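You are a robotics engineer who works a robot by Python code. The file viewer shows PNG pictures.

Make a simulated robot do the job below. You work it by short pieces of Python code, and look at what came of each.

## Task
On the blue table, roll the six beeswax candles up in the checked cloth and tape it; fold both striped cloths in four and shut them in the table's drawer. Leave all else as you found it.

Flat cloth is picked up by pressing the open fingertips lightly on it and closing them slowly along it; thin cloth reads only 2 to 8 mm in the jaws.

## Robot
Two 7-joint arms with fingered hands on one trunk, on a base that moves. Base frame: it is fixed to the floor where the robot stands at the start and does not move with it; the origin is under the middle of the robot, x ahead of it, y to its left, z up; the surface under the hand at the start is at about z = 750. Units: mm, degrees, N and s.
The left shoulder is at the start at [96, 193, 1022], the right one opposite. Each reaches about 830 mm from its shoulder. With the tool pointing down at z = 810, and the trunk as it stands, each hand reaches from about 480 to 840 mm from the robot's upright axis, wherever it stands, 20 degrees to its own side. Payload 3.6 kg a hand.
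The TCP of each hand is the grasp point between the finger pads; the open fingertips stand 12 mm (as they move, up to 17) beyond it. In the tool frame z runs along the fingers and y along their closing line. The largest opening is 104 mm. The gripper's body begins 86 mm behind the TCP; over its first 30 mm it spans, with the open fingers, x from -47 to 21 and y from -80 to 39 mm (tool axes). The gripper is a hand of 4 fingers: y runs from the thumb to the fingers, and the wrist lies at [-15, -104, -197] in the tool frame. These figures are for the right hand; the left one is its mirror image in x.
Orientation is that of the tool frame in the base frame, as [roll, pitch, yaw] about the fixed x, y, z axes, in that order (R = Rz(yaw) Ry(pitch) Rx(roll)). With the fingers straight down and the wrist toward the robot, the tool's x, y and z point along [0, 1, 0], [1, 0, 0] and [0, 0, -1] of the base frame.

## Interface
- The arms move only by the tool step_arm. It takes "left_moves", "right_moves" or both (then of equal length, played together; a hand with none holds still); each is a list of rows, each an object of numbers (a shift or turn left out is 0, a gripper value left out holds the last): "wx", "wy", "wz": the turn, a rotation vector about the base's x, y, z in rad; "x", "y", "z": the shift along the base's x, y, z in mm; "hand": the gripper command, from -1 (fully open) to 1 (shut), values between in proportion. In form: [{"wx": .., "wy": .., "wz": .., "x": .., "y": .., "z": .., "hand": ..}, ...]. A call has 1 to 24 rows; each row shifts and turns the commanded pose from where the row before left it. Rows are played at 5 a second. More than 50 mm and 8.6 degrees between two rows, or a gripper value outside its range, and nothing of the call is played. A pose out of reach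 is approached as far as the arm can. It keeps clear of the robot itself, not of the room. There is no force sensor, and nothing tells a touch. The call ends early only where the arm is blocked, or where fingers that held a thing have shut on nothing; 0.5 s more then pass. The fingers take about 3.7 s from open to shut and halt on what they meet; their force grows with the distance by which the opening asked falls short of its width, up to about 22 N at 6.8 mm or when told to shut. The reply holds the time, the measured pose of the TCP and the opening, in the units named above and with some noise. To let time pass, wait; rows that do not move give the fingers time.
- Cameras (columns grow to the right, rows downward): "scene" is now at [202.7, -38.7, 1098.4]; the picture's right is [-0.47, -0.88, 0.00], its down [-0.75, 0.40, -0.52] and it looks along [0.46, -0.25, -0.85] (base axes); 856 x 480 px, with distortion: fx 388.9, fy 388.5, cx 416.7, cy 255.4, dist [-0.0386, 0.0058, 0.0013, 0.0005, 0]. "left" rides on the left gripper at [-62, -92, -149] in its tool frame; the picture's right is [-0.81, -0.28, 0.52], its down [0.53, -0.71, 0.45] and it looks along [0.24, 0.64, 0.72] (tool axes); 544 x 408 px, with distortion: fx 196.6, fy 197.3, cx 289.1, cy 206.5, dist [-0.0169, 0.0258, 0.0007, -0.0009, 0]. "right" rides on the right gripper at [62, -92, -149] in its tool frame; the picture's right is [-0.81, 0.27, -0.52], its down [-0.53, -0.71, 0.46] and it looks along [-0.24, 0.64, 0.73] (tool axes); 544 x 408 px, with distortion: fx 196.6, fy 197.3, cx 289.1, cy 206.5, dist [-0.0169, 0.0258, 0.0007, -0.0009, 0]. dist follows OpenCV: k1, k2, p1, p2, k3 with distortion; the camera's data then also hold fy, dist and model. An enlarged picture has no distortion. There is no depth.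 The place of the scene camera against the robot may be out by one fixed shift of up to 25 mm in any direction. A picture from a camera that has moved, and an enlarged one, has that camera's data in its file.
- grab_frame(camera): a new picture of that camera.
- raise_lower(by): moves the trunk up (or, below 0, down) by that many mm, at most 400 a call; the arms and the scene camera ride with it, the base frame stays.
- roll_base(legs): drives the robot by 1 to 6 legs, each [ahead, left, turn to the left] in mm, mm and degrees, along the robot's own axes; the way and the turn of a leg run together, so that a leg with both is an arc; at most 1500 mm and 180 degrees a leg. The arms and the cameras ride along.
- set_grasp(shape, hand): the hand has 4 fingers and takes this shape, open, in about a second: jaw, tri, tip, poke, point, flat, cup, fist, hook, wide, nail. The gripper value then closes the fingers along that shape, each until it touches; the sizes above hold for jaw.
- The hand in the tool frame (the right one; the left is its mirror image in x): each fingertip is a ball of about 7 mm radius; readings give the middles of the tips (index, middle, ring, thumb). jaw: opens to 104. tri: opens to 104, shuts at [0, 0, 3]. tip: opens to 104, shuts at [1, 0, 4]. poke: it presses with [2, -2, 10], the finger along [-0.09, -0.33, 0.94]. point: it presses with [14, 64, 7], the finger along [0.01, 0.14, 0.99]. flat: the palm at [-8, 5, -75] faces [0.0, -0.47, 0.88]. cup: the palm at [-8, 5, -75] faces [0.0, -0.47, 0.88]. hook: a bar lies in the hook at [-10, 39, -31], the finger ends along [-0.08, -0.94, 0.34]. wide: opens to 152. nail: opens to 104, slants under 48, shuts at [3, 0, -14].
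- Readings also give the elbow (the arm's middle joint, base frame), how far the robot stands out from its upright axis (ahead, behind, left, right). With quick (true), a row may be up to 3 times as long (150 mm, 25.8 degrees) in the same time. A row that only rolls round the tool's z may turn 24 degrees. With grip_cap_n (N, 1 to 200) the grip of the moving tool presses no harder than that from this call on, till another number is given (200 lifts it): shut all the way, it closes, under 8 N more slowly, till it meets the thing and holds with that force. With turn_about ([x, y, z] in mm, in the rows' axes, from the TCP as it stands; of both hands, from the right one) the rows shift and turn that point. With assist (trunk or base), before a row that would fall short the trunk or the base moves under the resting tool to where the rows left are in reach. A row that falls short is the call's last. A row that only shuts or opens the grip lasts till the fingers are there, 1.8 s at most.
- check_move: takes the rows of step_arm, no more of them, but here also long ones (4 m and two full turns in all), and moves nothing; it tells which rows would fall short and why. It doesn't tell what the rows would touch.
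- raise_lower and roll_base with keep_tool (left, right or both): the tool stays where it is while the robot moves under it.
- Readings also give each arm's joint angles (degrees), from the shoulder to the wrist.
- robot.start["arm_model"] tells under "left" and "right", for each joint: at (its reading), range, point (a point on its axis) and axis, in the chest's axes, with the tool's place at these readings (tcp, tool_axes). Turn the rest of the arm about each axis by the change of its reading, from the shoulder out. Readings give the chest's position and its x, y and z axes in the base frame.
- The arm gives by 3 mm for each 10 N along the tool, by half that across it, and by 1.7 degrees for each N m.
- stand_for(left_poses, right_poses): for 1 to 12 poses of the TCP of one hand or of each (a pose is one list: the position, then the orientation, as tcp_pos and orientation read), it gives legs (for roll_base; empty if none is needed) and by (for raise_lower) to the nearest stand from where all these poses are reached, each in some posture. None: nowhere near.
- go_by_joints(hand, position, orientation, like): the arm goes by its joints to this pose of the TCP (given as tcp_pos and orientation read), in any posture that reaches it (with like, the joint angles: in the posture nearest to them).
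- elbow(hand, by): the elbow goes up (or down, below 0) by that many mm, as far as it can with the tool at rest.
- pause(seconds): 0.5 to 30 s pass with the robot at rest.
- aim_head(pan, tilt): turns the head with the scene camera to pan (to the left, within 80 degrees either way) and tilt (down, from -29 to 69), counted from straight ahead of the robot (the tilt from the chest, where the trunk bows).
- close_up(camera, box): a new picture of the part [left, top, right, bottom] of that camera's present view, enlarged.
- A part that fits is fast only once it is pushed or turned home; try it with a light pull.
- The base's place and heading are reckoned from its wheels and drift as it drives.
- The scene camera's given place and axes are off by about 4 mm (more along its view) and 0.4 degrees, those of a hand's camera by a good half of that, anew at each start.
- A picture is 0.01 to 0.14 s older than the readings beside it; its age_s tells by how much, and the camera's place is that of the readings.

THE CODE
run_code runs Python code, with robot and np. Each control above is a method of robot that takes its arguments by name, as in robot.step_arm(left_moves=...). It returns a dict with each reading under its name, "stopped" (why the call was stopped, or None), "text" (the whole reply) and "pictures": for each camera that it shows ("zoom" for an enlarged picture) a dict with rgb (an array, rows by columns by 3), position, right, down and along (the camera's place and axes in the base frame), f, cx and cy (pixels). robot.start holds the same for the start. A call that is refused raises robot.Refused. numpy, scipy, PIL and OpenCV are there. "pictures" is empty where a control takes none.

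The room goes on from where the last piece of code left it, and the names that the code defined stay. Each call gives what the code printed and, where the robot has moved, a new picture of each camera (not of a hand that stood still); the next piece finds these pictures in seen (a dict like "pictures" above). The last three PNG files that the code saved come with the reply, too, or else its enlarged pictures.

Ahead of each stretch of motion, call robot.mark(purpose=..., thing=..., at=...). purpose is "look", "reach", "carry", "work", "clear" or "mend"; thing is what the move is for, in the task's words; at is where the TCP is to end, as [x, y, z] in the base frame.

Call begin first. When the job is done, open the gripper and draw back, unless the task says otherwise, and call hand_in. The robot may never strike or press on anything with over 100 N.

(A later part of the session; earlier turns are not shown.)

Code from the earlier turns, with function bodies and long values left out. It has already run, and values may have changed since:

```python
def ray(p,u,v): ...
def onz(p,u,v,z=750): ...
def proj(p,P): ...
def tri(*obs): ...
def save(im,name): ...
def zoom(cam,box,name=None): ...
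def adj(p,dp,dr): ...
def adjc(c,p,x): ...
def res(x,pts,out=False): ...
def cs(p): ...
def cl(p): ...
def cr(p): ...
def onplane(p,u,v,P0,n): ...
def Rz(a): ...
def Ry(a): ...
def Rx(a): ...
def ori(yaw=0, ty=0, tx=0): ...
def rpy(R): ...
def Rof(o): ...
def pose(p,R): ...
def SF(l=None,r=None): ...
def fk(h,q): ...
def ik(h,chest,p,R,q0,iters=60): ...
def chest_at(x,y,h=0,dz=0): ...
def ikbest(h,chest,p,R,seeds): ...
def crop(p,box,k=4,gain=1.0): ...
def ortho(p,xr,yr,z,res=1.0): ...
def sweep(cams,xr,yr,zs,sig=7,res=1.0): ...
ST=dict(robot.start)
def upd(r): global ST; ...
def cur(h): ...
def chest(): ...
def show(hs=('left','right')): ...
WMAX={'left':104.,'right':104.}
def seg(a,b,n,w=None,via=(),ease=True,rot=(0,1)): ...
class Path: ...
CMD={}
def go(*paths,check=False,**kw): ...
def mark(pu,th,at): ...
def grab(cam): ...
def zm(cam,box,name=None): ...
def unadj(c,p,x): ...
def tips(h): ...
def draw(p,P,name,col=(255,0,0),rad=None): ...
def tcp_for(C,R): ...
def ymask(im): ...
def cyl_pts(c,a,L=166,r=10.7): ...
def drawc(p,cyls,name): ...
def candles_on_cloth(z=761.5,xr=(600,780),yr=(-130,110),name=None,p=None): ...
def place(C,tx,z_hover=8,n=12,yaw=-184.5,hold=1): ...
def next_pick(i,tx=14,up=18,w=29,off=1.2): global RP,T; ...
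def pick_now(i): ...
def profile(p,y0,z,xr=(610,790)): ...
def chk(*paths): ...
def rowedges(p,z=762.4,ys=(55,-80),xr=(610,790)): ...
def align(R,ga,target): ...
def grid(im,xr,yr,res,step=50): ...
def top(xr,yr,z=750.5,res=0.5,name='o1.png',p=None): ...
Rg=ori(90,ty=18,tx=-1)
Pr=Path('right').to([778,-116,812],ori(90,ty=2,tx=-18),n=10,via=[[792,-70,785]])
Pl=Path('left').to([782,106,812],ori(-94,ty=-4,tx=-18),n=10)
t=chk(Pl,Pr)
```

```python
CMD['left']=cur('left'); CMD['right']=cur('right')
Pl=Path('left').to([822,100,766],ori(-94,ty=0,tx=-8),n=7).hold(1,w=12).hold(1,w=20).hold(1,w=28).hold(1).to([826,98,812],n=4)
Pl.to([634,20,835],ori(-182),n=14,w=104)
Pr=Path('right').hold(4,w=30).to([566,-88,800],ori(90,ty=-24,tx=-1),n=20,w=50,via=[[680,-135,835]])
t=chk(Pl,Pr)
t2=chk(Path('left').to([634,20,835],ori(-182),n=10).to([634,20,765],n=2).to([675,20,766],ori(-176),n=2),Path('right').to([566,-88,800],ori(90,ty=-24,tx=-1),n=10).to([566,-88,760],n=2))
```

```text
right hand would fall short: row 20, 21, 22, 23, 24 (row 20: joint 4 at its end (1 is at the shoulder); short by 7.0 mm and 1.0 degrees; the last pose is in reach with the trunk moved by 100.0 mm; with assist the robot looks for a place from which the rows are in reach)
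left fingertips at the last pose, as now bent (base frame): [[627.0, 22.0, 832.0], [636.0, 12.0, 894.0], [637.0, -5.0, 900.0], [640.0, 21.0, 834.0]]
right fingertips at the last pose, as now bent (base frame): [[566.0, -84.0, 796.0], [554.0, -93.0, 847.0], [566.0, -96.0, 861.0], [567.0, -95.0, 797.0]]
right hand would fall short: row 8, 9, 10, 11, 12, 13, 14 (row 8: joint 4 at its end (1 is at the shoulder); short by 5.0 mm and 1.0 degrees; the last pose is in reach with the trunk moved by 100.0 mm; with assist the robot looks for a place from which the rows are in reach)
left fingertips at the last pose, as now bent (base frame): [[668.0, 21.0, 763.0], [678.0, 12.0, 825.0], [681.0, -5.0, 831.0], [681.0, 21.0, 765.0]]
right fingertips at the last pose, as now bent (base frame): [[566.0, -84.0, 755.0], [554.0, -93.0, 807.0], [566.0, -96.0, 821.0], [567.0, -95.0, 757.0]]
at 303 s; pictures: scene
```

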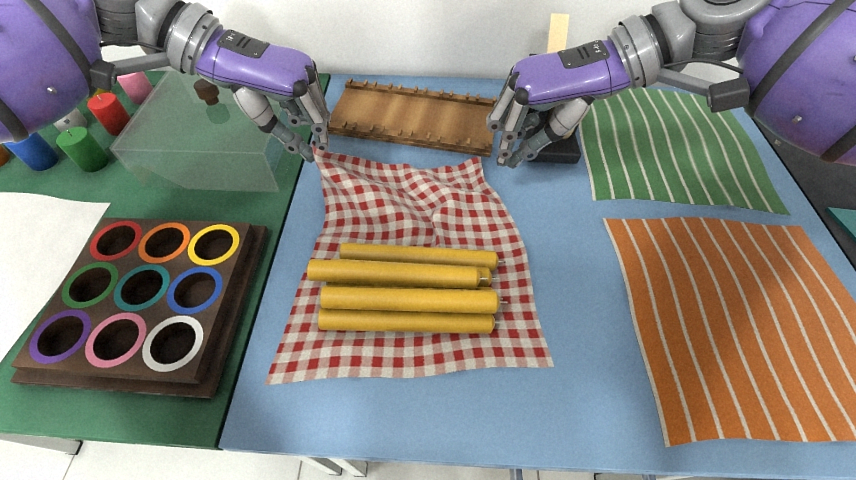

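```python
Ra=ori(92,ty=-12,tx=-1)
Pl=Path('left').to([822,100,766],ori(-94,ty=0,tx=-8),n=7).hold(1,w=12).hold(1,w=20).hold(1,w=28).hold(1).to([826,98,812],n=4)
Pl.to([634,20,830],ori(-182),n=14,w=104)
Pr=Path('right').hold(4,w=30).to([568,-90,815],Ra,n=20,w=50,via=[[680,-135,840]])
t=chk(Pl,Pr)
t2=chk(Path('right').to([568,-90,815],Ra,n=10).to([568,-90,758],n=2))
if 'every row' in t and 'every row' in t2:
    mark('mend','six beeswax candles',[634,20,765])
    go(Pl,Pr)
    upd(robot.set_grasp(shape='wide',hand='left')); WMAX['left']=152.
show(['left','right']); print(tips('left').round(1))
zs=zm('scene',[260,125,580,400],'z1.png')
```

```text
right hand would fall short: row 23, 24 (row 23: joint 4 at its end (1 is at the shoulder); short by 3.0 mm and 0.0 degrees; the last pose is in reach with the trunk moved by 50.0 mm; with assist the robot looks for a place from which the rows are in reach)
left fingertips at the last pose, as now bent (base frame): [[627.0, 22.0, 827.0], [636.0, 12.0, 889.0], [637.0, -5.0, 895.0], [640.0, 21.0, 829.0]]
right fingertips at the last pose, as now bent (base frame): [[567.0, -86.0, 811.0], [566.0, -95.0, 863.0], [581.0, -98.0, 875.0], [569.0, -97.0, 812.0]]
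right hand would fall short: row 10 (row 10: joint 4 at its end (1 is at the shoulder); short by 8.0 mm and 1.0 degrees; another posture of the arm reaches the last pose; with assist the robot looks for a place from which the rows are in reach)
right fingertips at the last pose, as now bent (base frame): [[567.0, -86.0, 753.0], [566.0, -95.0, 806.0], [581.0, -97.0, 818.0], [569.0, -97.0, 755.0]]
t 302.7 stopped stopped in row 10 (right hand): the held thing left the tool; the commanded pose is now the measured one base [217.3, -12.5, 0.0] chest [298.6, -15.3, 1033.6]
  left [782.2, 106.1, 811.8] [162.3, 3.8, -5.1] w 6.6 q [112.0, 43.7, -75.1, 73.1, 131.4, -74.4, -72.5] el [554.0, 372.0, 966.0]
  right [777.1, -115.3, 809.0] [161.9, -1.8, -179.6] w 0.0 q [109.9, 46.0, -74.1, 81.8, 127.8, -65.1, -66.4] el [543.1, -413.0, 960.0]
[[778.7  98.9 811.1]
 [795.7 124.7 866.7]
 [812.8 127.2 871.5]
 [781.9 110.7 809.4]]
at 303 s; pictures: scene, z1.png
```

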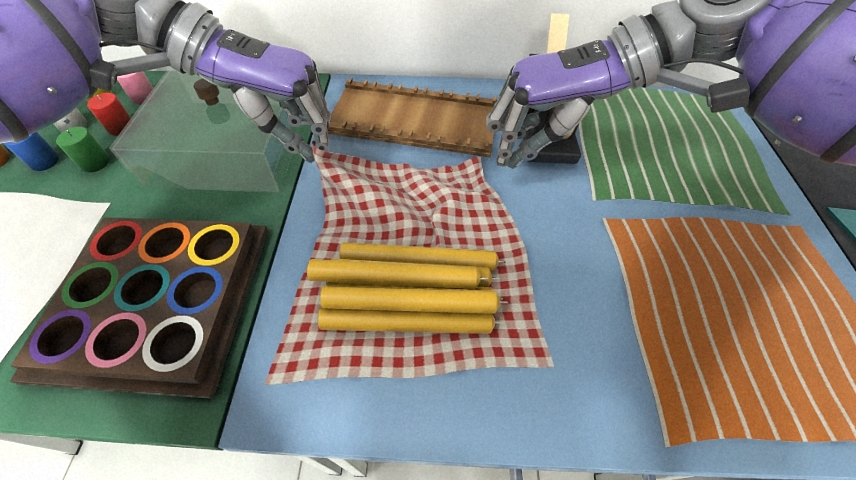

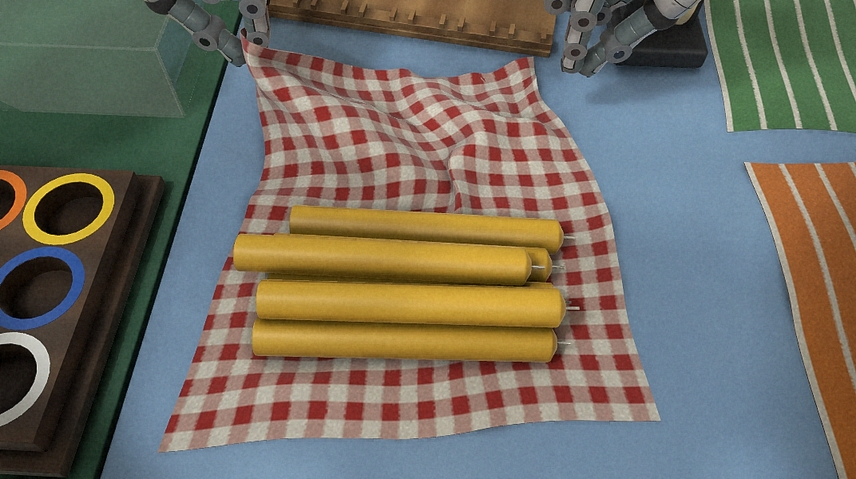

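```python
Ra=ori(92,ty=-6,tx=-1)
Pl=Path('left').hold(6).to([822,100,766],ori(-94,ty=0,tx=-8),n=7).hold(1,w=12).hold(1,w=20).hold(1,w=28).hold(1).to([826,98,812],n=4)
Pl.to([634,20,830],ori(-182),n=14,w=104)
Pr=Path('right').to([768,-88,760.8],ori(90,ty=0,tx=-2),n=7,via=[[770,-92,785]],w=0).to([771,-114,760.8],n=4).to([765,-120,800],n=3,w=20).to([571,-90,808],Ra,n=16,w=50,via=[[670,-135,835]])
t=chk(Pl,Pr)
t2=chk(Path('right').to([571,-90,808],Ra,n=10).to([571,-90,758],n=2))
if 'every row' in t and 'every row' in t2:
    mark('mend','checked cloth',[771,-114,761])
    go(Pl,Pr)
    upd(robot.set_grasp(shape='wide',hand='left')); WMAX['left']=152.
show(['left','right']); print(tips('left').round(1))
zs=zm('scene',[260,125,580,400],'z1.png')
```

```text
every row is in reach
left fingertips at the last pose, as now bent (base frame): [[627.0, 22.0, 827.0], [636.0, 12.0, 889.0], [637.0, -5.0, 895.0], [640.0, 21.0, 829.0]]
right fingertips at the last pose, as now bent (base frame): [[569.0, -86.0, 804.0], [574.0, -94.0, 856.0], [590.0, -97.0, 866.0], [571.0, -97.0, 805.0]]
every row is in reach
right fingertips at the last pose, as now bent (base frame): [[570.0, -86.0, 754.0], [574.0, -95.0, 806.0], [591.0, -97.0, 816.0], [572.0, -97.0, 755.0]]
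t 311.9 stopped None base [217.3, -12.5, -0.1] chest [298.8, -15.2, 1032.8]
  left [634.6, 19.8, 830.3] [179.8, 0.0, -91.9] w 147.8 q [125.0, 21.2, -86.4, 91.9, 124.1, -105.2, -105.4] el [616.0, 263.0, 1013.0]
  right [571.5, -90.1, 808.1] [178.9, 5.8, -178.1] w 48.8 q [118.2, 63.1, -84.6, 141.0, 91.1, -53.4, -18.0] el [480.0, -473.0, 998.0]
[[553.2  28.5 843.7]
 [556.1  12.4 840.7]
 [558.9  -5.4 842.9]
 [717.4  17.1 844.4]]
at 312 s; pictures: scene, right, left, z1.png
```

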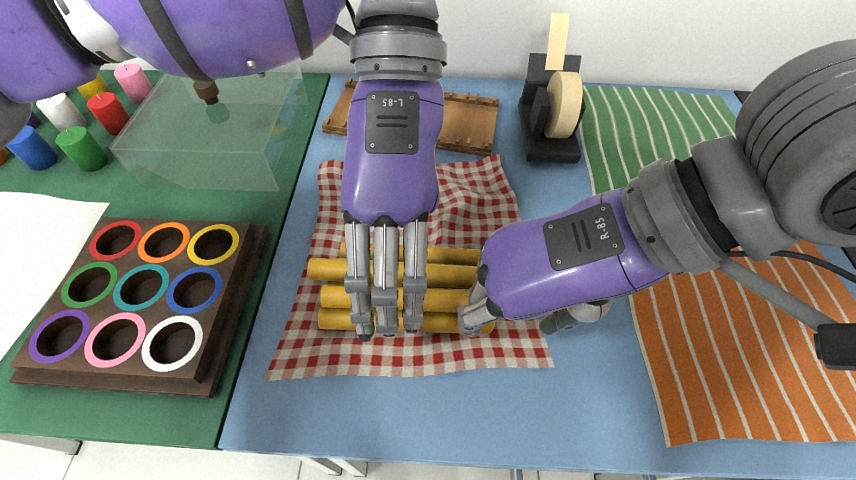

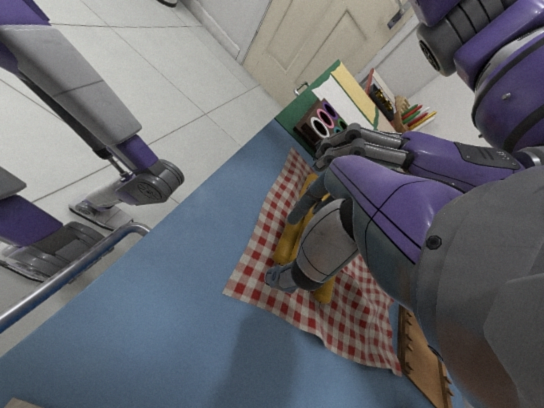

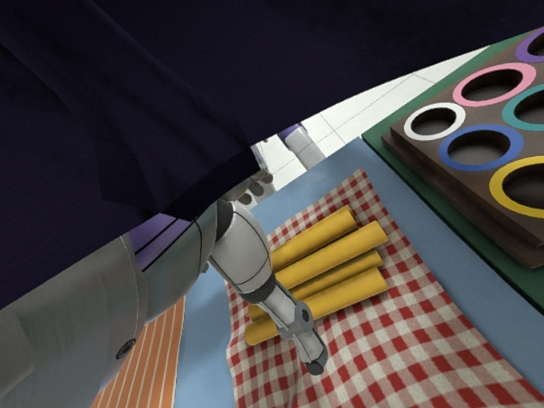

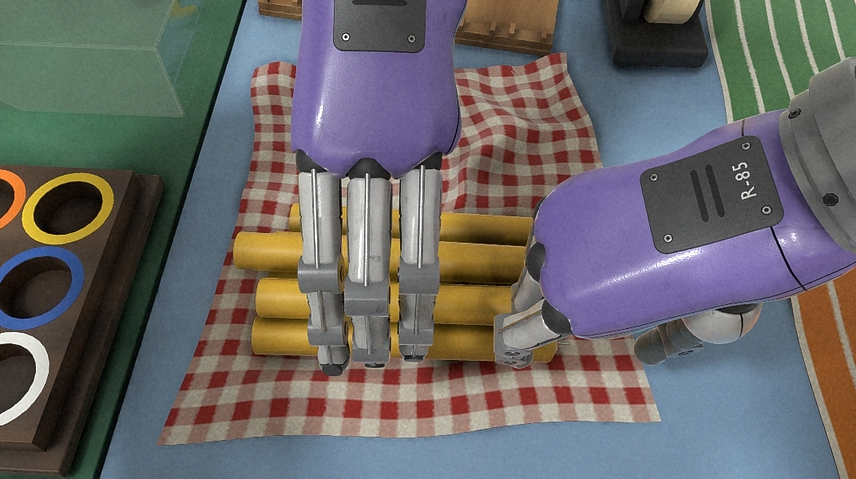

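```python
zl=zm('left',[225,190,405,408],'z1.png'); zs2=zm('scene',[295,230,385,345],'z2.png'); zs3=zm('scene',[410,150,540,270],'z3.png')
```

```text
at 312 s; pictures: z1.png, z2.png, z3.png
```

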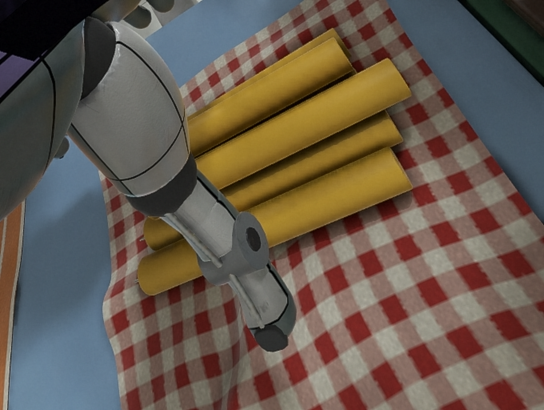

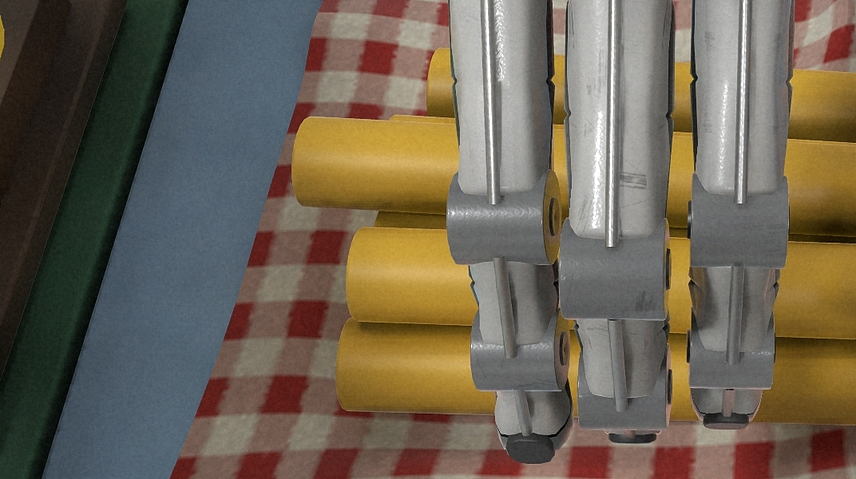

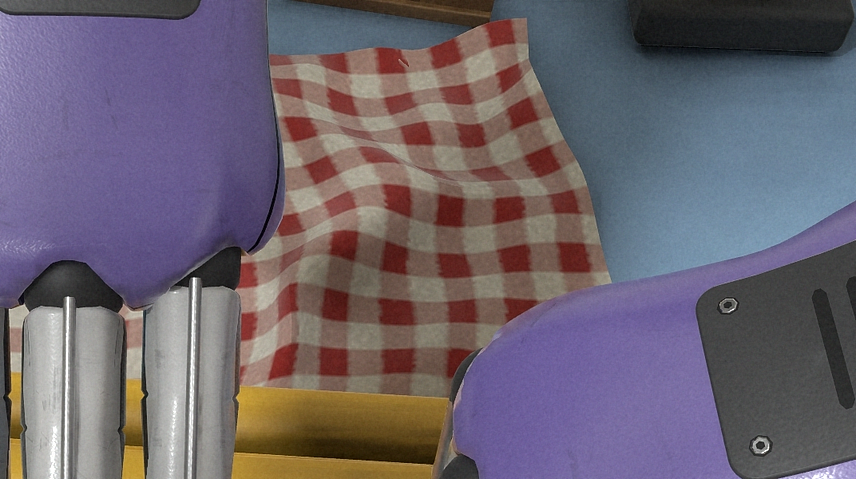

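```python
print('b4',tri((zl,402,168),(zs2,434,87)),'t2',tri((zl,400,78),(zs2,299,162)),'t1',tri((zl,345,55),(zs2,353,275)))
print('b1',onz(zs2,343,365,762.5),'b3',onz(zl,393,127,762.5),'b4 right',onz(zl,140,277,762.5))
print('b1 mid',onz(zs2,830,382,762.5))
```

```text
b4 (array([679.6,  71.8, 760.6]), [0.6, 0.6]) t2 (array([645.5,  97.5, 777.4]), [1.3, 1.3]) t1 (array([616. ,  81.1, 774.7]), [1.0, 1.0])
b1 [598.4  84.5 762.5] b3 [660.8  79.2 762.5] b4 right [ 666.2 -100.6  762.5]
b1 mid [594.5 -30.  762.5]
at 312 s; pictures: none, as the robot has not moved
```

```python
Rj=ori(-183,ty=-3)
Pl=Path('left').to([636,20,792],Rj,n=6,w=113).hold(1).to([636,20,763.3],n=4,w=113)
for w,x,z in [(107,636.3,764.6),(101,636.8,765.3),(95,639.5,766),(89,642,766.4),(83,643,766.6),(80,643,766.6)]:
    Pl.to([x,20,z],n=1,w=w).hold(1)
Pr=Path('right').hold(16).to([571,-90,768],n=6,w=52)
t=chk(Pl,Pr)
if 'every row' in t:
    mark('mend','six beeswax candles',[643,20,766.6])
    go(Pl,Pr,grip_cap_n=200)
show(['left','right']); print(tips('left').round(1)); print(tips('right').round(1))
zs=zm('scene',[260,200,580,400],'z1.png'); zl=zm('left',[225,170,425,390],'z2.png')
```

```text
every row is in reach
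left fingertips at the last pose, as now bent (base frame): [[561.0, 29.0, 780.0], [564.0, 12.0, 776.0], [566.0, -5.0, 777.0], [725.0, 15.0, 780.0]]
right fingertips at the last pose, as now bent (base frame): [[570.0, -58.0, 764.0], [574.0, -95.0, 816.0], [590.0, -97.0, 825.0], [572.0, -123.0, 764.0]]
t 319.3 stopped None base [217.3, -12.5, 0.0] chest [298.2, -15.2, 1033.8]
  left [641.7, 19.7, 768.6] [179.7, 2.9, -92.9] w 92.0 q [119.6, 18.4, -90.5, 87.5, 117.0, -103.7, -109.4] el [618.0, 248.0, 983.0]
  right [570.4, -90.1, 767.9] [179.0, 6.2, -178.0] w 51.1 q [114.2, 62.9, -90.4, 140.1, 82.8, -48.9, -18.7] el [478.0, -472.0, 985.0]
[[593.3  27.8 763.5]
 [592.3  11.2 764.6]
 [591.5  -5.3 766.9]
 [688.6  17.1 764. ]]
[[ 569.3  -57.4  764.2]
 [ 573.4  -94.7  817.1]
 [ 589.5  -97.2  825.3]
 [ 571.9 -123.4  764.1]]
at 320 s; pictures: scene, right, left, z1.png, z2.png
```

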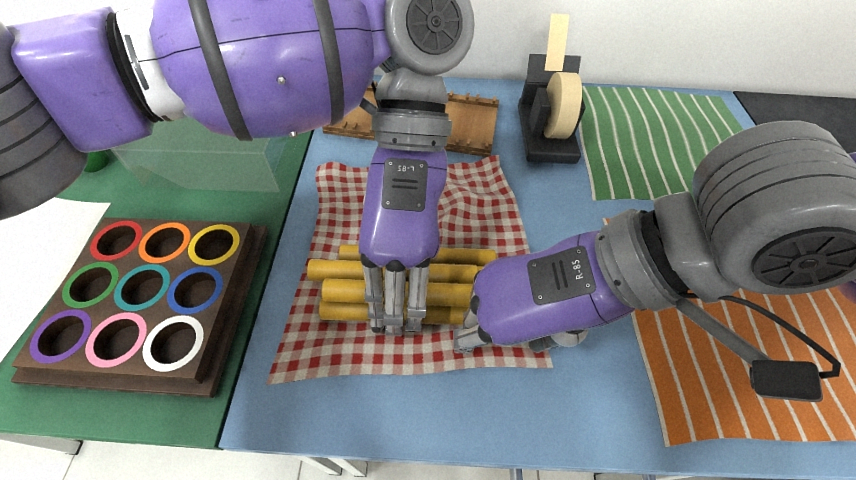

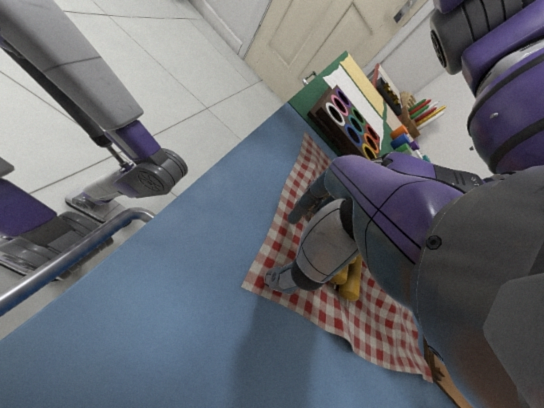

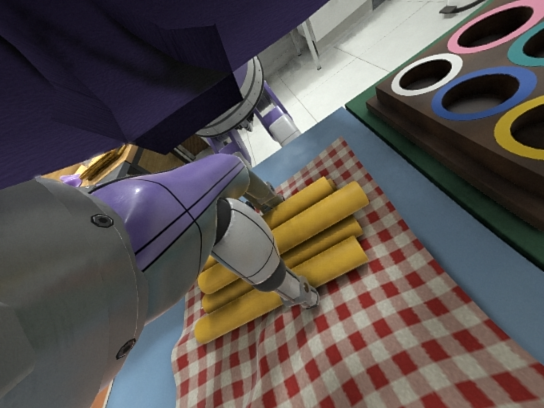

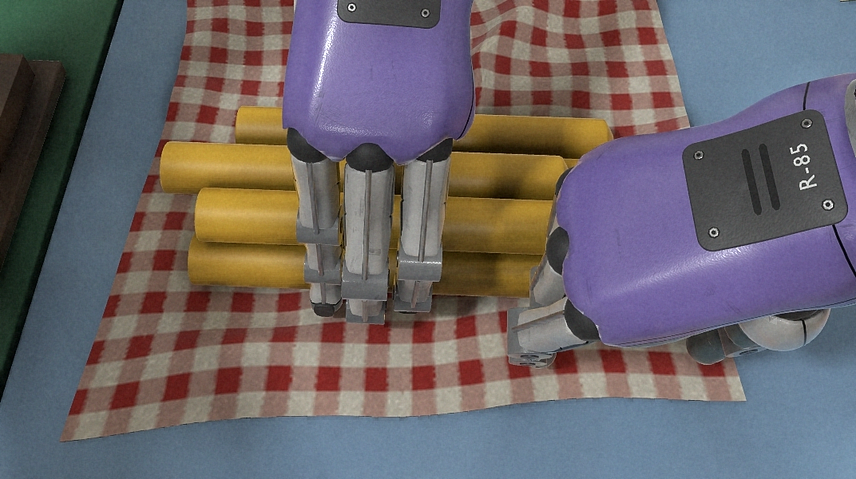

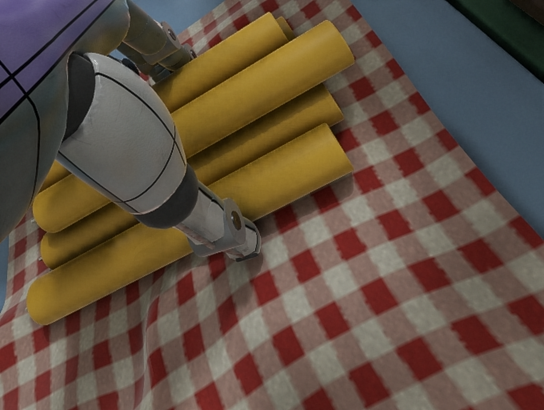

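```python
Pr=Path('right').to([571,-90,759.3],n=3,w=52)
Pl=Path('left').to([642.5,20,769.6],n=3).to([661,20,769.6],ori(-180,ty=-3),n=6)
mark('mend','six beeswax candles',[675,20,769.6])
go(Pl,Pr)
show(['left','right']); print(tips('left').round(1)); print(tips('right').round(1))
zs=zm('scene',[260,140,580,400],'z1.png'); zl=zm('left',[165,130,425,400],'z2.png')
```

```text
t 323.2 stopped None base [217.3, -12.5, -0.1] chest [297.9, -15.1, 1033.9]
  left [660.7, 19.6, 769.7] [-179.7, 2.8, -90.6] w 92.0 q [119.7, 17.5, -89.9, 82.7, 116.4, -104.5, -110.7] el [619.0, 243.0, 984.0]
  right [570.8, -89.7, 762.5] [179.4, 6.3, -178.1] w 51.9 q [113.5, 62.4, -90.7, 139.8, 81.6, -48.8, -18.4] el [480.0, -471.0, 982.0]
[[612.1  25.8 764.1]
 [611.7   9.1 765.2]
 [611.3  -7.8 768.2]
 [707.7  18.8 765.6]]
[[ 569.7  -57.   758.6]
 [ 573.7  -94.   811.8]
 [ 589.7  -96.5  820. ]
 [ 572.2 -123.   759. ]]
at 324 s; pictures: scene, right, left, z1.png, z2.png
```

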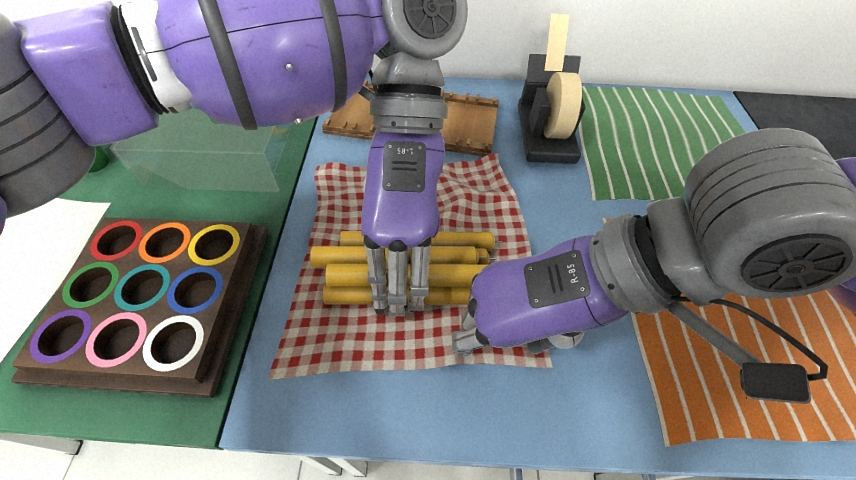

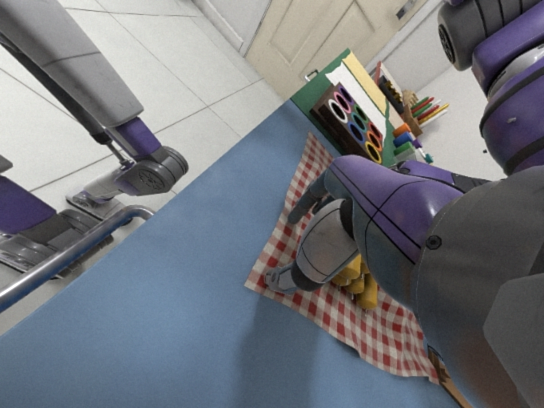

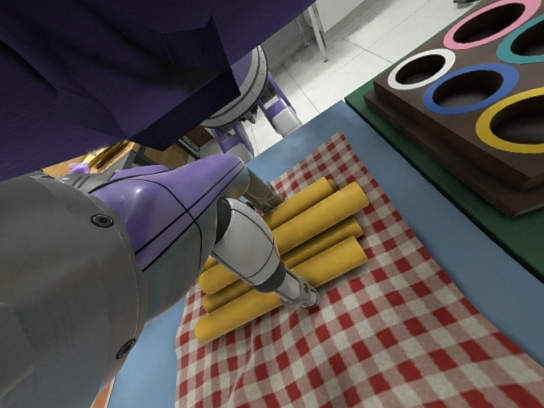

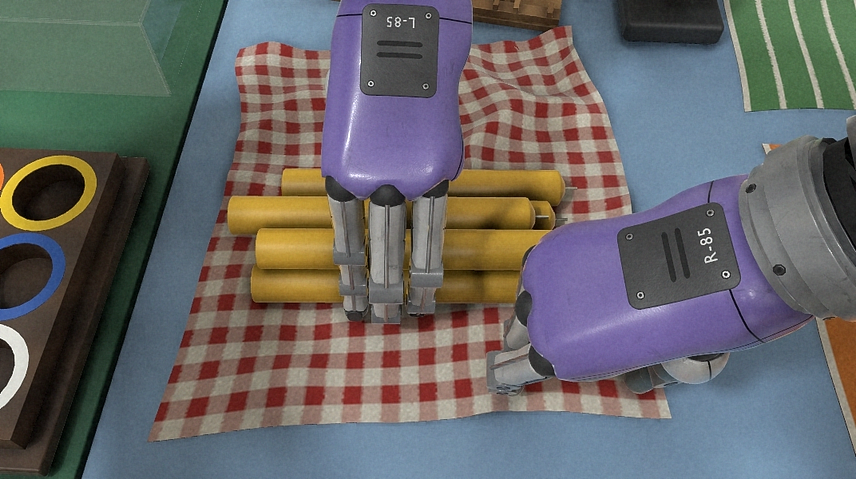

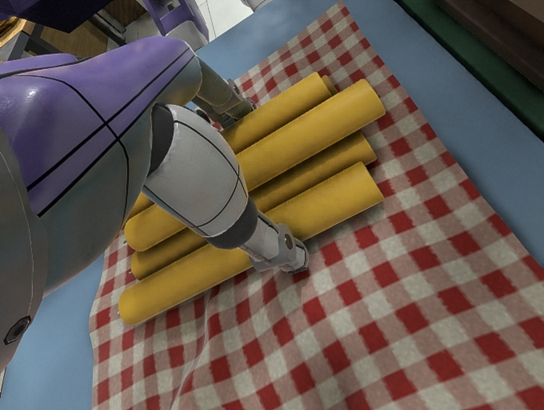

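```python
for u,v in [(150,441),(250,432),(350,420),(450,412),(550,412),(672,417)]: print('near edge',onz(zs,u,v,751.8).round(1))
print('b1',onz(zs,254,285,762.5).round(1),onz(zs,500,285,762.5).round(1),'b4',onz(zs,284,185,762.5).round(1),onz(zs,563,188,762.5).round(1))
for u,v in [(237,55),(270,42),(470,45),(570,27)]: print('far edge',onz(zs,u,v,753).round(1))
```

```text
near edge [540.5 126.3 751.8]
near edge [545.2  76.6 751.8]
near edge [551.5  26.2 751.8]
near edge [555.8 -25.1 751.8]
near edge [556.  -76.8 751.8]
near edge [ 553.6 -139.3  751.8]
b1 [623.7  83.1 762.5] [624.3 -54.  762.5] b4 [692.9  74.1 762.5] [691.5 -96.5 762.5]
far edge [816.  123.2 753. ]
far edge [829.6 101.1 753. ]
far edge [827.5 -45.1 753. ]
far edge [ 847.3 -120.5  753. ]
at 324 s; pictures: none, as the robot has not moved
```

```python
Pl=Path('left').to([684,20,769.6],ori(-178,ty=-3),n=7).to([684,20,768.4],n=1)
go(Pl)
show(['left','right']); print(tips('left').round(1))
zs=zm('scene',[260,140,580,400],'z1.png'); zl=zm('left',[165,130,425,400],'z2.png')
```

```text
t 328.2 stopped None base [217.4, -12.5, -0.1] chest [297.8, -15.2, 1033.7]
  left [683.9, 20.2, 768.5] [179.9, 3.0, -88.0] w 92.0 q [120.5, 15.6, -90.9, 75.2, 116.9, -105.2, -113.7] el [621.0, 233.0, 987.0]
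  right [570.9, -89.7, 762.3] [179.4, 6.3, -178.1] w 51.9 q [113.5, 62.4, -90.7, 139.7, 81.5, -48.9, -18.3] el [480.0, -471.0, 982.0]
[[632.7  24.9 764.3]
 [633.3   7.3 762.8]
 [634.2  -9.1 765.9]
 [730.   23.  763.7]]
at 329 s; pictures: scene, left, z1.png, z2.png
```

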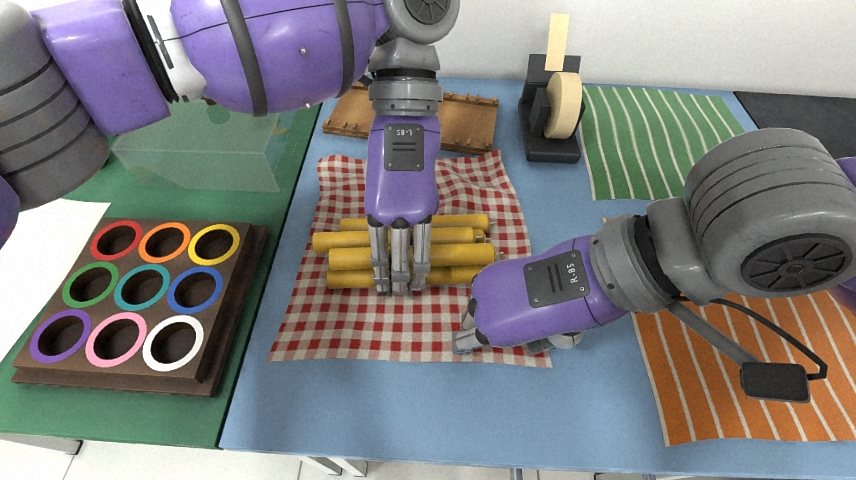

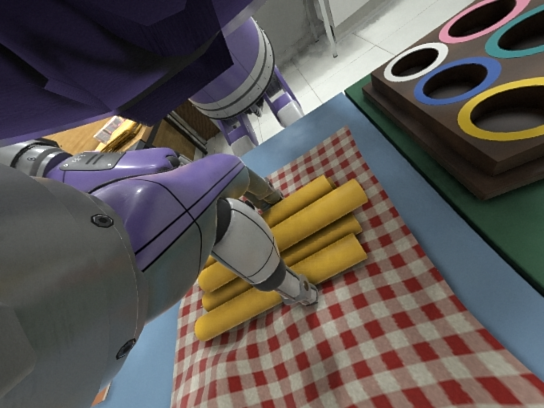

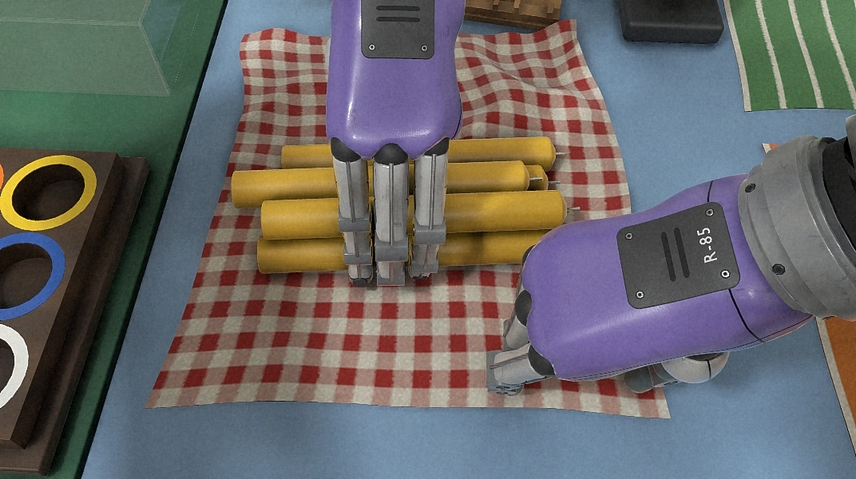

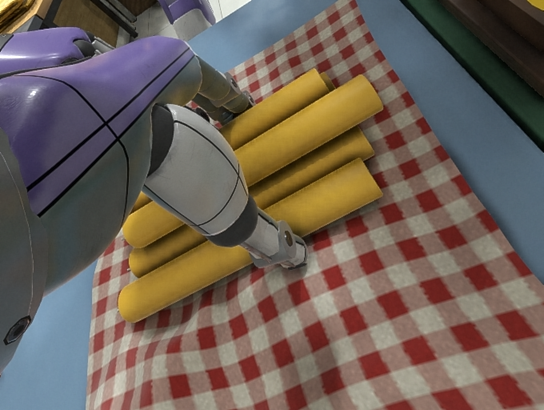

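```python
for u,v in [(146,407),(250,404),(350,403),(450,405),(550,410),(672,417)]: print('near edge',onz(zs,u,v,751.8).round(1))
print('b1',onz(zs,260,254,762.5).round(1),onz(zs,510,247,762.5).round(1),'b4',onz(zs,283,161,762.5).round(1),onz(zs,555,155,762.5).round(1))
print('t1',onz(zs,264,220,781.5).round(1),onz(zs,566,210,781.5).round(1),'t2',onz(zs,234,189,781.5).round(1),onz(zs,529,177,781.5).round(1))
for u,v in [(243,38),(270,30),(470,35),(574,20)]: print('far edge',onz(zs,u,v,753).round(1))
for u,v in [(200,275),(235,160),(632,200)]: print('side edge',onz(zs,u,v,752).round(1))
```

```text
near edge [557.8 132.  751.8]
near edge [559.6  78.5 751.8]
near edge [560.3  26.7 751.8]
near edge [559.4 -25.3 751.8]
near edge [557.  -76.9 751.8]
near edge [ 553.5 -139.4  751.8]
b1 [643.7  82.3 762.5] [649.  -61.3 762.5] b4 [711.5  76.7 762.5] [717.2 -94.4 762.5]
t1 [654.5  77.9 781.5] [662.1 -91.9 781.5] t2 [675.8  97.9 781.5] [685.3 -72.9 781.5]
far edge [833.7 121.3 753. ]
far edge [842.4 102.6 753. ]
far edge [838.  -45.6 753. ]
far edge [ 855.  -124.5  753. ]
side edge [635.7 117.9 752. ]
side edge [720.4 110.4 752. ]
side edge [ 690.1 -141.2  752. ]
at 329 s; pictures: none, as the robot has not moved
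```

```python
pl0,_=CMD['left']
Pl=Path('left').to([683,20,766.8],n=1,w=90).hold(1,w=96).hold(1,w=102).hold(1,w=106).hold(1).to([683,20,812],n=4,w=106).to([812,80,815],ori(-92,ty=-6),n=13,w=104)
Pr=Path('right').to([572,-92,812],n=4).to([812,-100,815],ori(90,ty=6),n=18,via=[[690,-135,840]],w=90)
t=chk(Pl,Pr)
if 'every row' in t:
    mark('reach','checked cloth',[820,-100,762])
    go(Pl,Pr)
    upd(robot.set_grasp(shape='tri',hand='left')); WMAX['left']=104.
    upd(robot.set_grasp(shape='tri',hand='right'))
show(['left','right']); print(ST['left_fingertips'],ST['right_fingertips'])
zs=zm('scene',[280,125,560,320],'z1.png'); zl=zm('left',[250,170,420,340],'z2.png'); zr=zm('right',[170,170,350,350],'z3.png')
```

```text
every row is in reach
left fingertips at the last pose, as now bent (base frame): [[805.0, 30.0, 808.0], [822.0, 29.0, 807.0], [839.0, 30.0, 810.0], [813.0, 125.0, 808.0]]
right fingertips at the last pose, as now bent (base frame): [[812.0, -67.0, 808.0], [826.0, -105.0, 859.0], [843.0, -108.0, 864.0], [812.0, -134.0, 808.0]]
t 338.4 stopped None base [217.4, -12.5, -0.1] chest [298.5, -15.2, 1034.1]
  left [813.5, 80.4, 812.6] [-179.9, 6.2, -1.8] w 96.7 q [126.2, 31.6, -91.9, 64.6, 125.9, -74.4, -62.3] el [596.0, 316.0, 1018.0]
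  right [812.4, -100.3, 811.8] [179.4, -6.3, -179.7] w 95.5 q [120.1, 31.1, -80.6, 66.1, 117.1, -76.8, -57.1] el [595.0, -345.0, 994.0]
[[-7.5, 58.7, 3.4], [9.1, 59.5, 4.1], [25.5, -6.4, -54.8], [0.2, -59.5, 1.5]] [[9.3, 58.2, 2.1], [-10.3, 51.2, 3.6], [-24.9, -6.8, -55.2], [0.2, -59.3, 2.5]]
at 340 s; pictures: scene, right, left, z1.png, z2.png, z3.png
```

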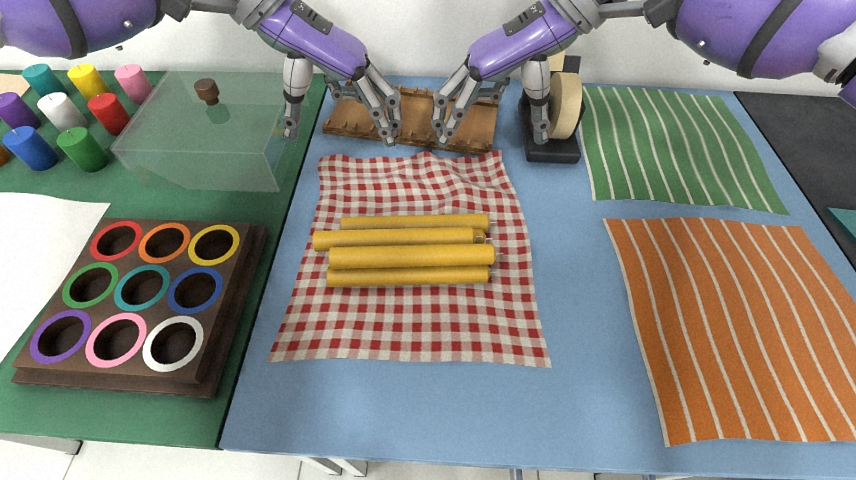

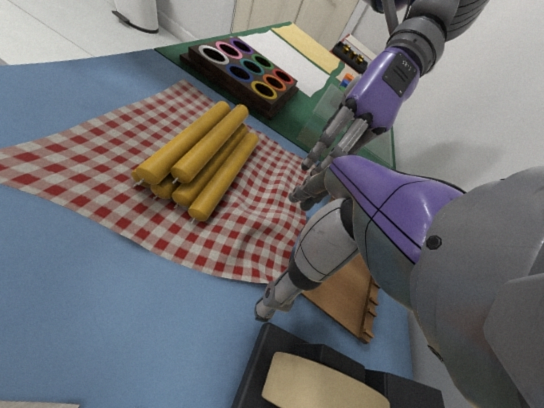

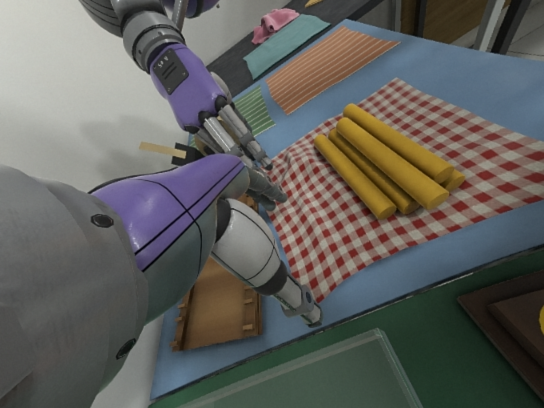

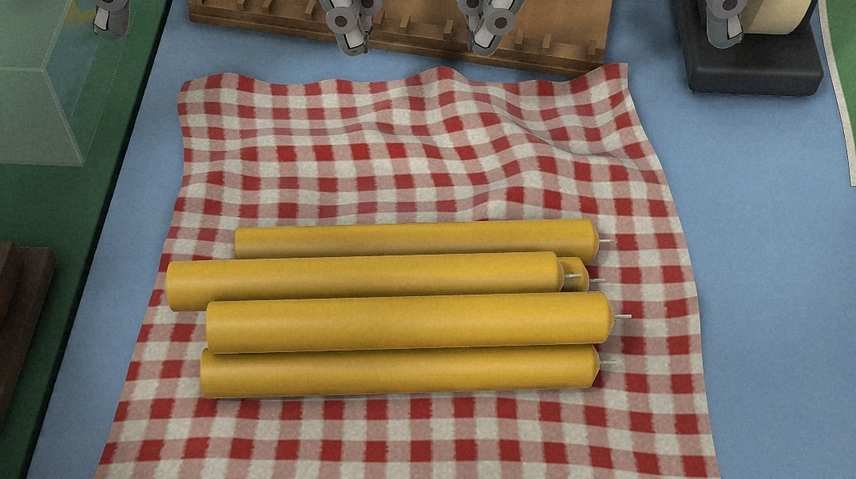

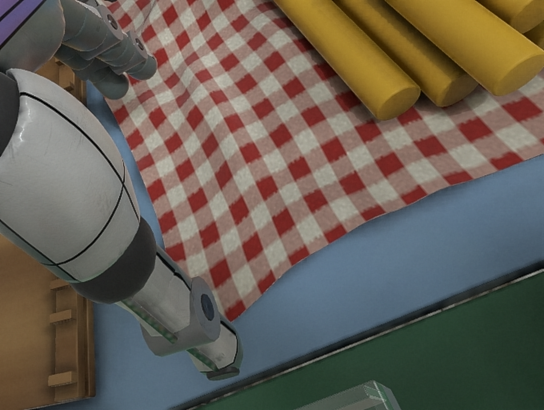

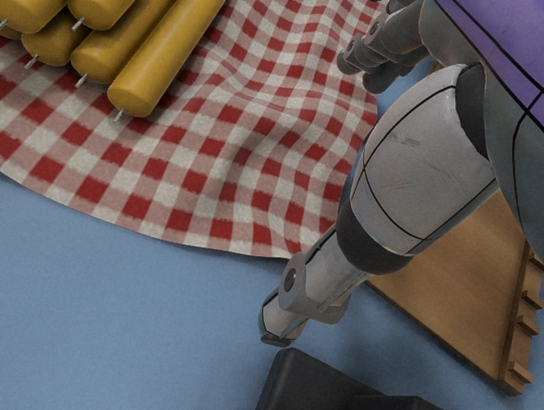

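```python
print('FL corner',tri((zs,182,82),(zl,232,321)))
print('left edge',tri((zs,180,112),(zl,268,290)))
print('left red',tri((zs,222,80),(zl,207,235)),tri((zs,222,80),(zl,220,275)))
pt=top((690,890),(-170,150),z=751.8,res=0.37,name='o1.png')
z2=zm('scene',[455,135,535,205],'z2.png'); z3=zm('right',[225,220,315,300],'z3.png')
```

```text
FL corner (array([823.4, 120.1, 763.3]), [3.9, 3.9])
left edge (array([803.8, 117.1, 762. ]), [1.9, 1.9])
left red (array([814.3,  92.4, 776. ]), [0.0, 0.0]) (array([822.2, 100.1, 763.7]), [6.1, 6.1])
at 344 s; pictures: o1.png, z2.png, z3.png
```

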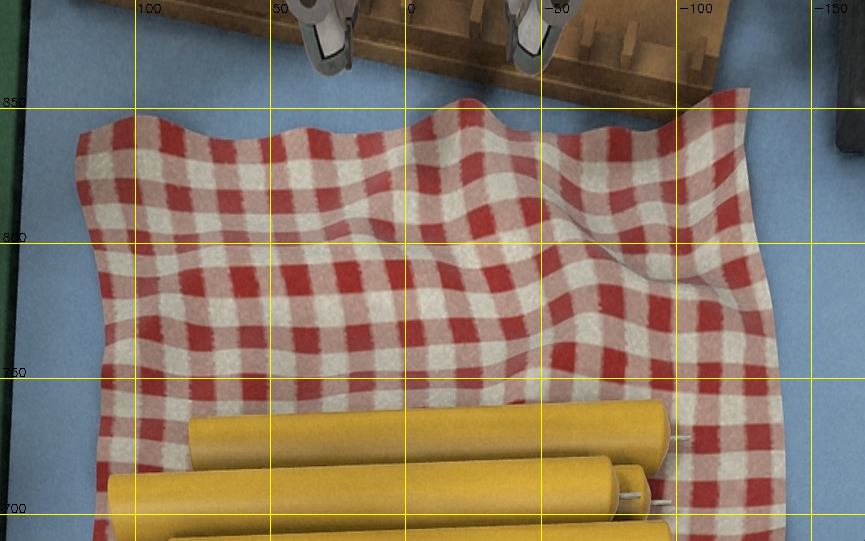

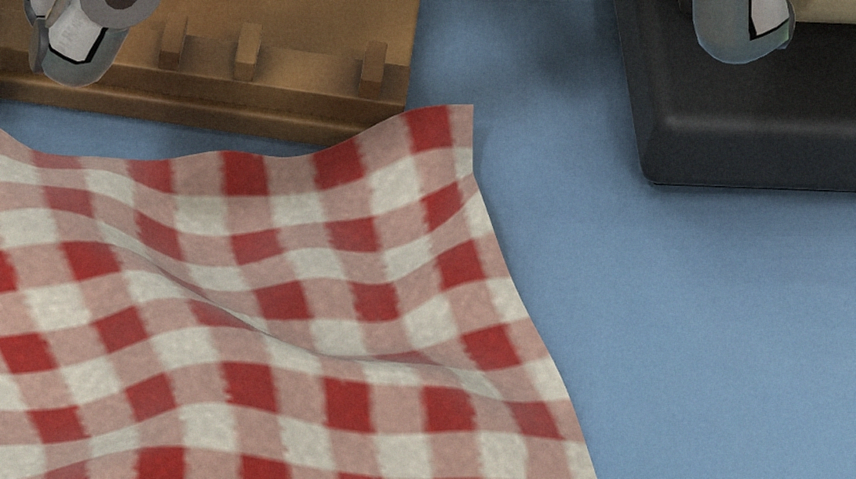

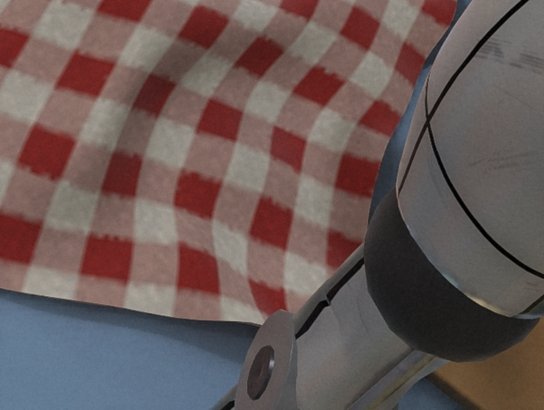

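```python
RL=ori(-91,ty=-2,tx=-2); RR=ori(90,ty=2,tx=-2)
Pl=Path('left').to([815,92,790],RL,n=9,w=34).hold(2).to([815,92,764],n=4)
Pr=Path('right').to([820,-97,790],RR,n=9,w=34).hold(2).to([820,-97,764],n=4)
t=chk(Pl,Pr)
if 'every row' in t:
    go(Pl,Pr)
show(['left','right']); print(tips('left').round(1)); print(tips('right').round(1))
zl=zm('left',[250,180,370,320],'z2.png'); zr=zm('right',[220,180,340,320],'z3.png')
```

```text
every row is in reach
left fingertips at the last pose, as now bent (base frame): [[806.0, 33.0, 763.0], [823.0, 32.0, 762.0], [842.0, 100.0, 818.0], [816.0, 151.0, 760.0]]
right fingertips at the last pose, as now bent (base frame): [[811.0, -39.0, 763.0], [829.0, -38.0, 762.0], [847.0, -106.0, 818.0], [820.0, -156.0, 760.0]]
t 349.1 stopped None base [217.3, -12.5, -0.1] chest [298.7, -15.2, 1033.5]
  left [814.8, 92.3, 764.3] [178.3, 2.1, -0.9] w 35.5 q [121.0, 35.6, -92.2, 68.7, 124.0, -66.3, -66.8] el [584.0, 335.0, 993.0]
  right [819.7, -97.1, 764.3] [177.9, -2.1, 179.9] w 33.9 q [115.6, 32.2, -82.0, 67.8, 115.3, -68.6, -61.5] el [589.0, -350.0, 971.0]
[[805.5  68.1 761. ]
 [823.6  67.8 759.8]
 [842.4  99.9 817.9]
 [814.7 117.4 760.8]]
[[ 810.6  -72.5  760.7]
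 [ 828.9  -73.2  761.1]
 [ 846.6 -106.   818.3]
 [ 818.9 -122.3  760.2]]
at 349 s; pictures: scene, right, left, z2.png, z3.png
```

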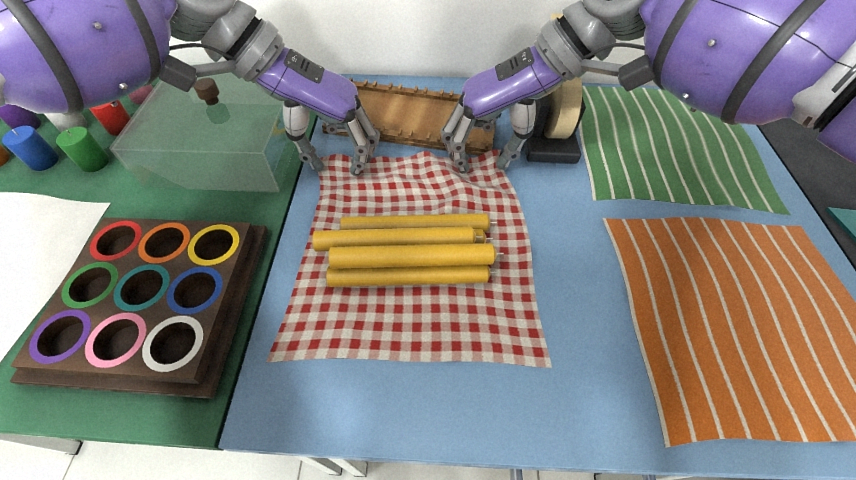

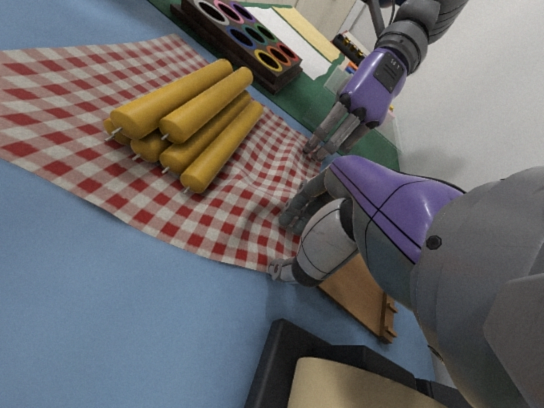

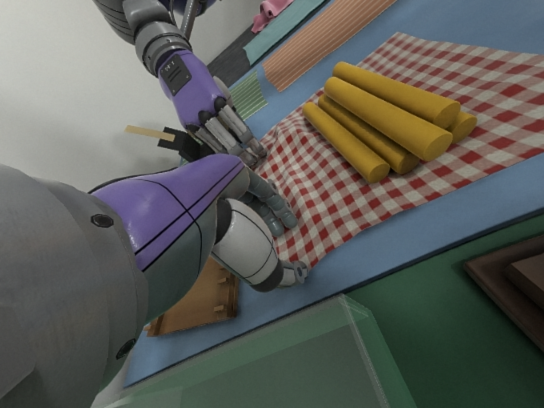

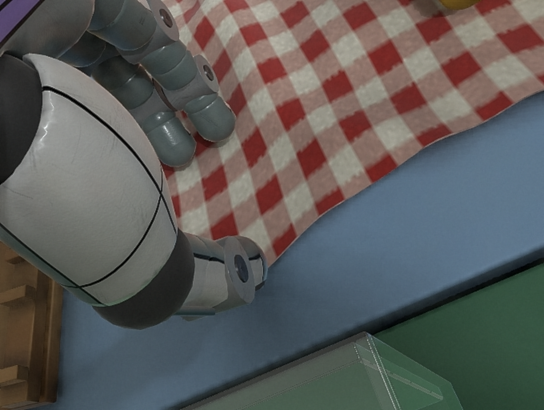

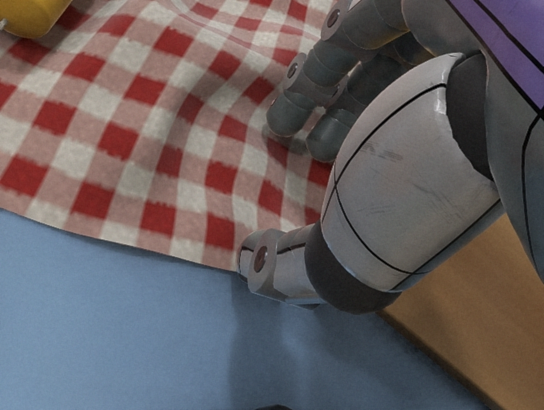

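```python
Pl=Path('left').to([815,91,760.6],n=2,w=34); Pr=Path('right').to([820,-96,760.6],n=2,w=34)
for i,w in enumerate((29,24,19,14,9,4,0)):
    Pl.to([815,91-(i+1)*0.9,760.6+0.1*i],n=1,w=w); Pr.to([820,-96+(i+1)*0.9,760.6+0.1*i],n=1,w=w)
Pl.hold(2,w=0); Pr.hold(2,w=0)
go(Pl,Pr,grip_cap_n=10)
show(['left','right']); print(ST['left_fingertips'],ST['right_fingertips'])
zs=zm('scene',[300,125,540,240],'z1.png'); zl=zm('left',[250,180,370,320],'z2.png'); zr=zm('right',[220,180,340,320],'z3.png')
```

```text
t 352.3 stopped None base [217.4, -12.5, -0.1] chest [298.6, -15.3, 1033.5]
  left [814.7, 84.8, 761.4] [178.3, 2.1, -0.9] w 8.2 q [120.6, 34.8, -92.0, 68.7, 123.5, -65.7, -66.2] el [586.0, 331.0, 991.0]
  right [820.1, -89.7, 761.6] [178.0, -1.9, 179.8] w 10.1 q [115.3, 31.3, -82.0, 67.6, 114.7, -68.0, -60.9] el [591.0, -346.0, 969.0]
[[-7.6, 8.9, 2.8], [9.1, 7.4, 2.4], [25.1, -3.9, -66.2], [0.0, -4.4, 0.0]] [[8.5, 8.5, 3.7], [-8.2, 7.8, 1.8], [-24.3, -4.2, -66.7], [1.2, -4.6, -0.2]]
at 352 s; pictures: scene, right, left, z1.png, z2.png, z3.png
```

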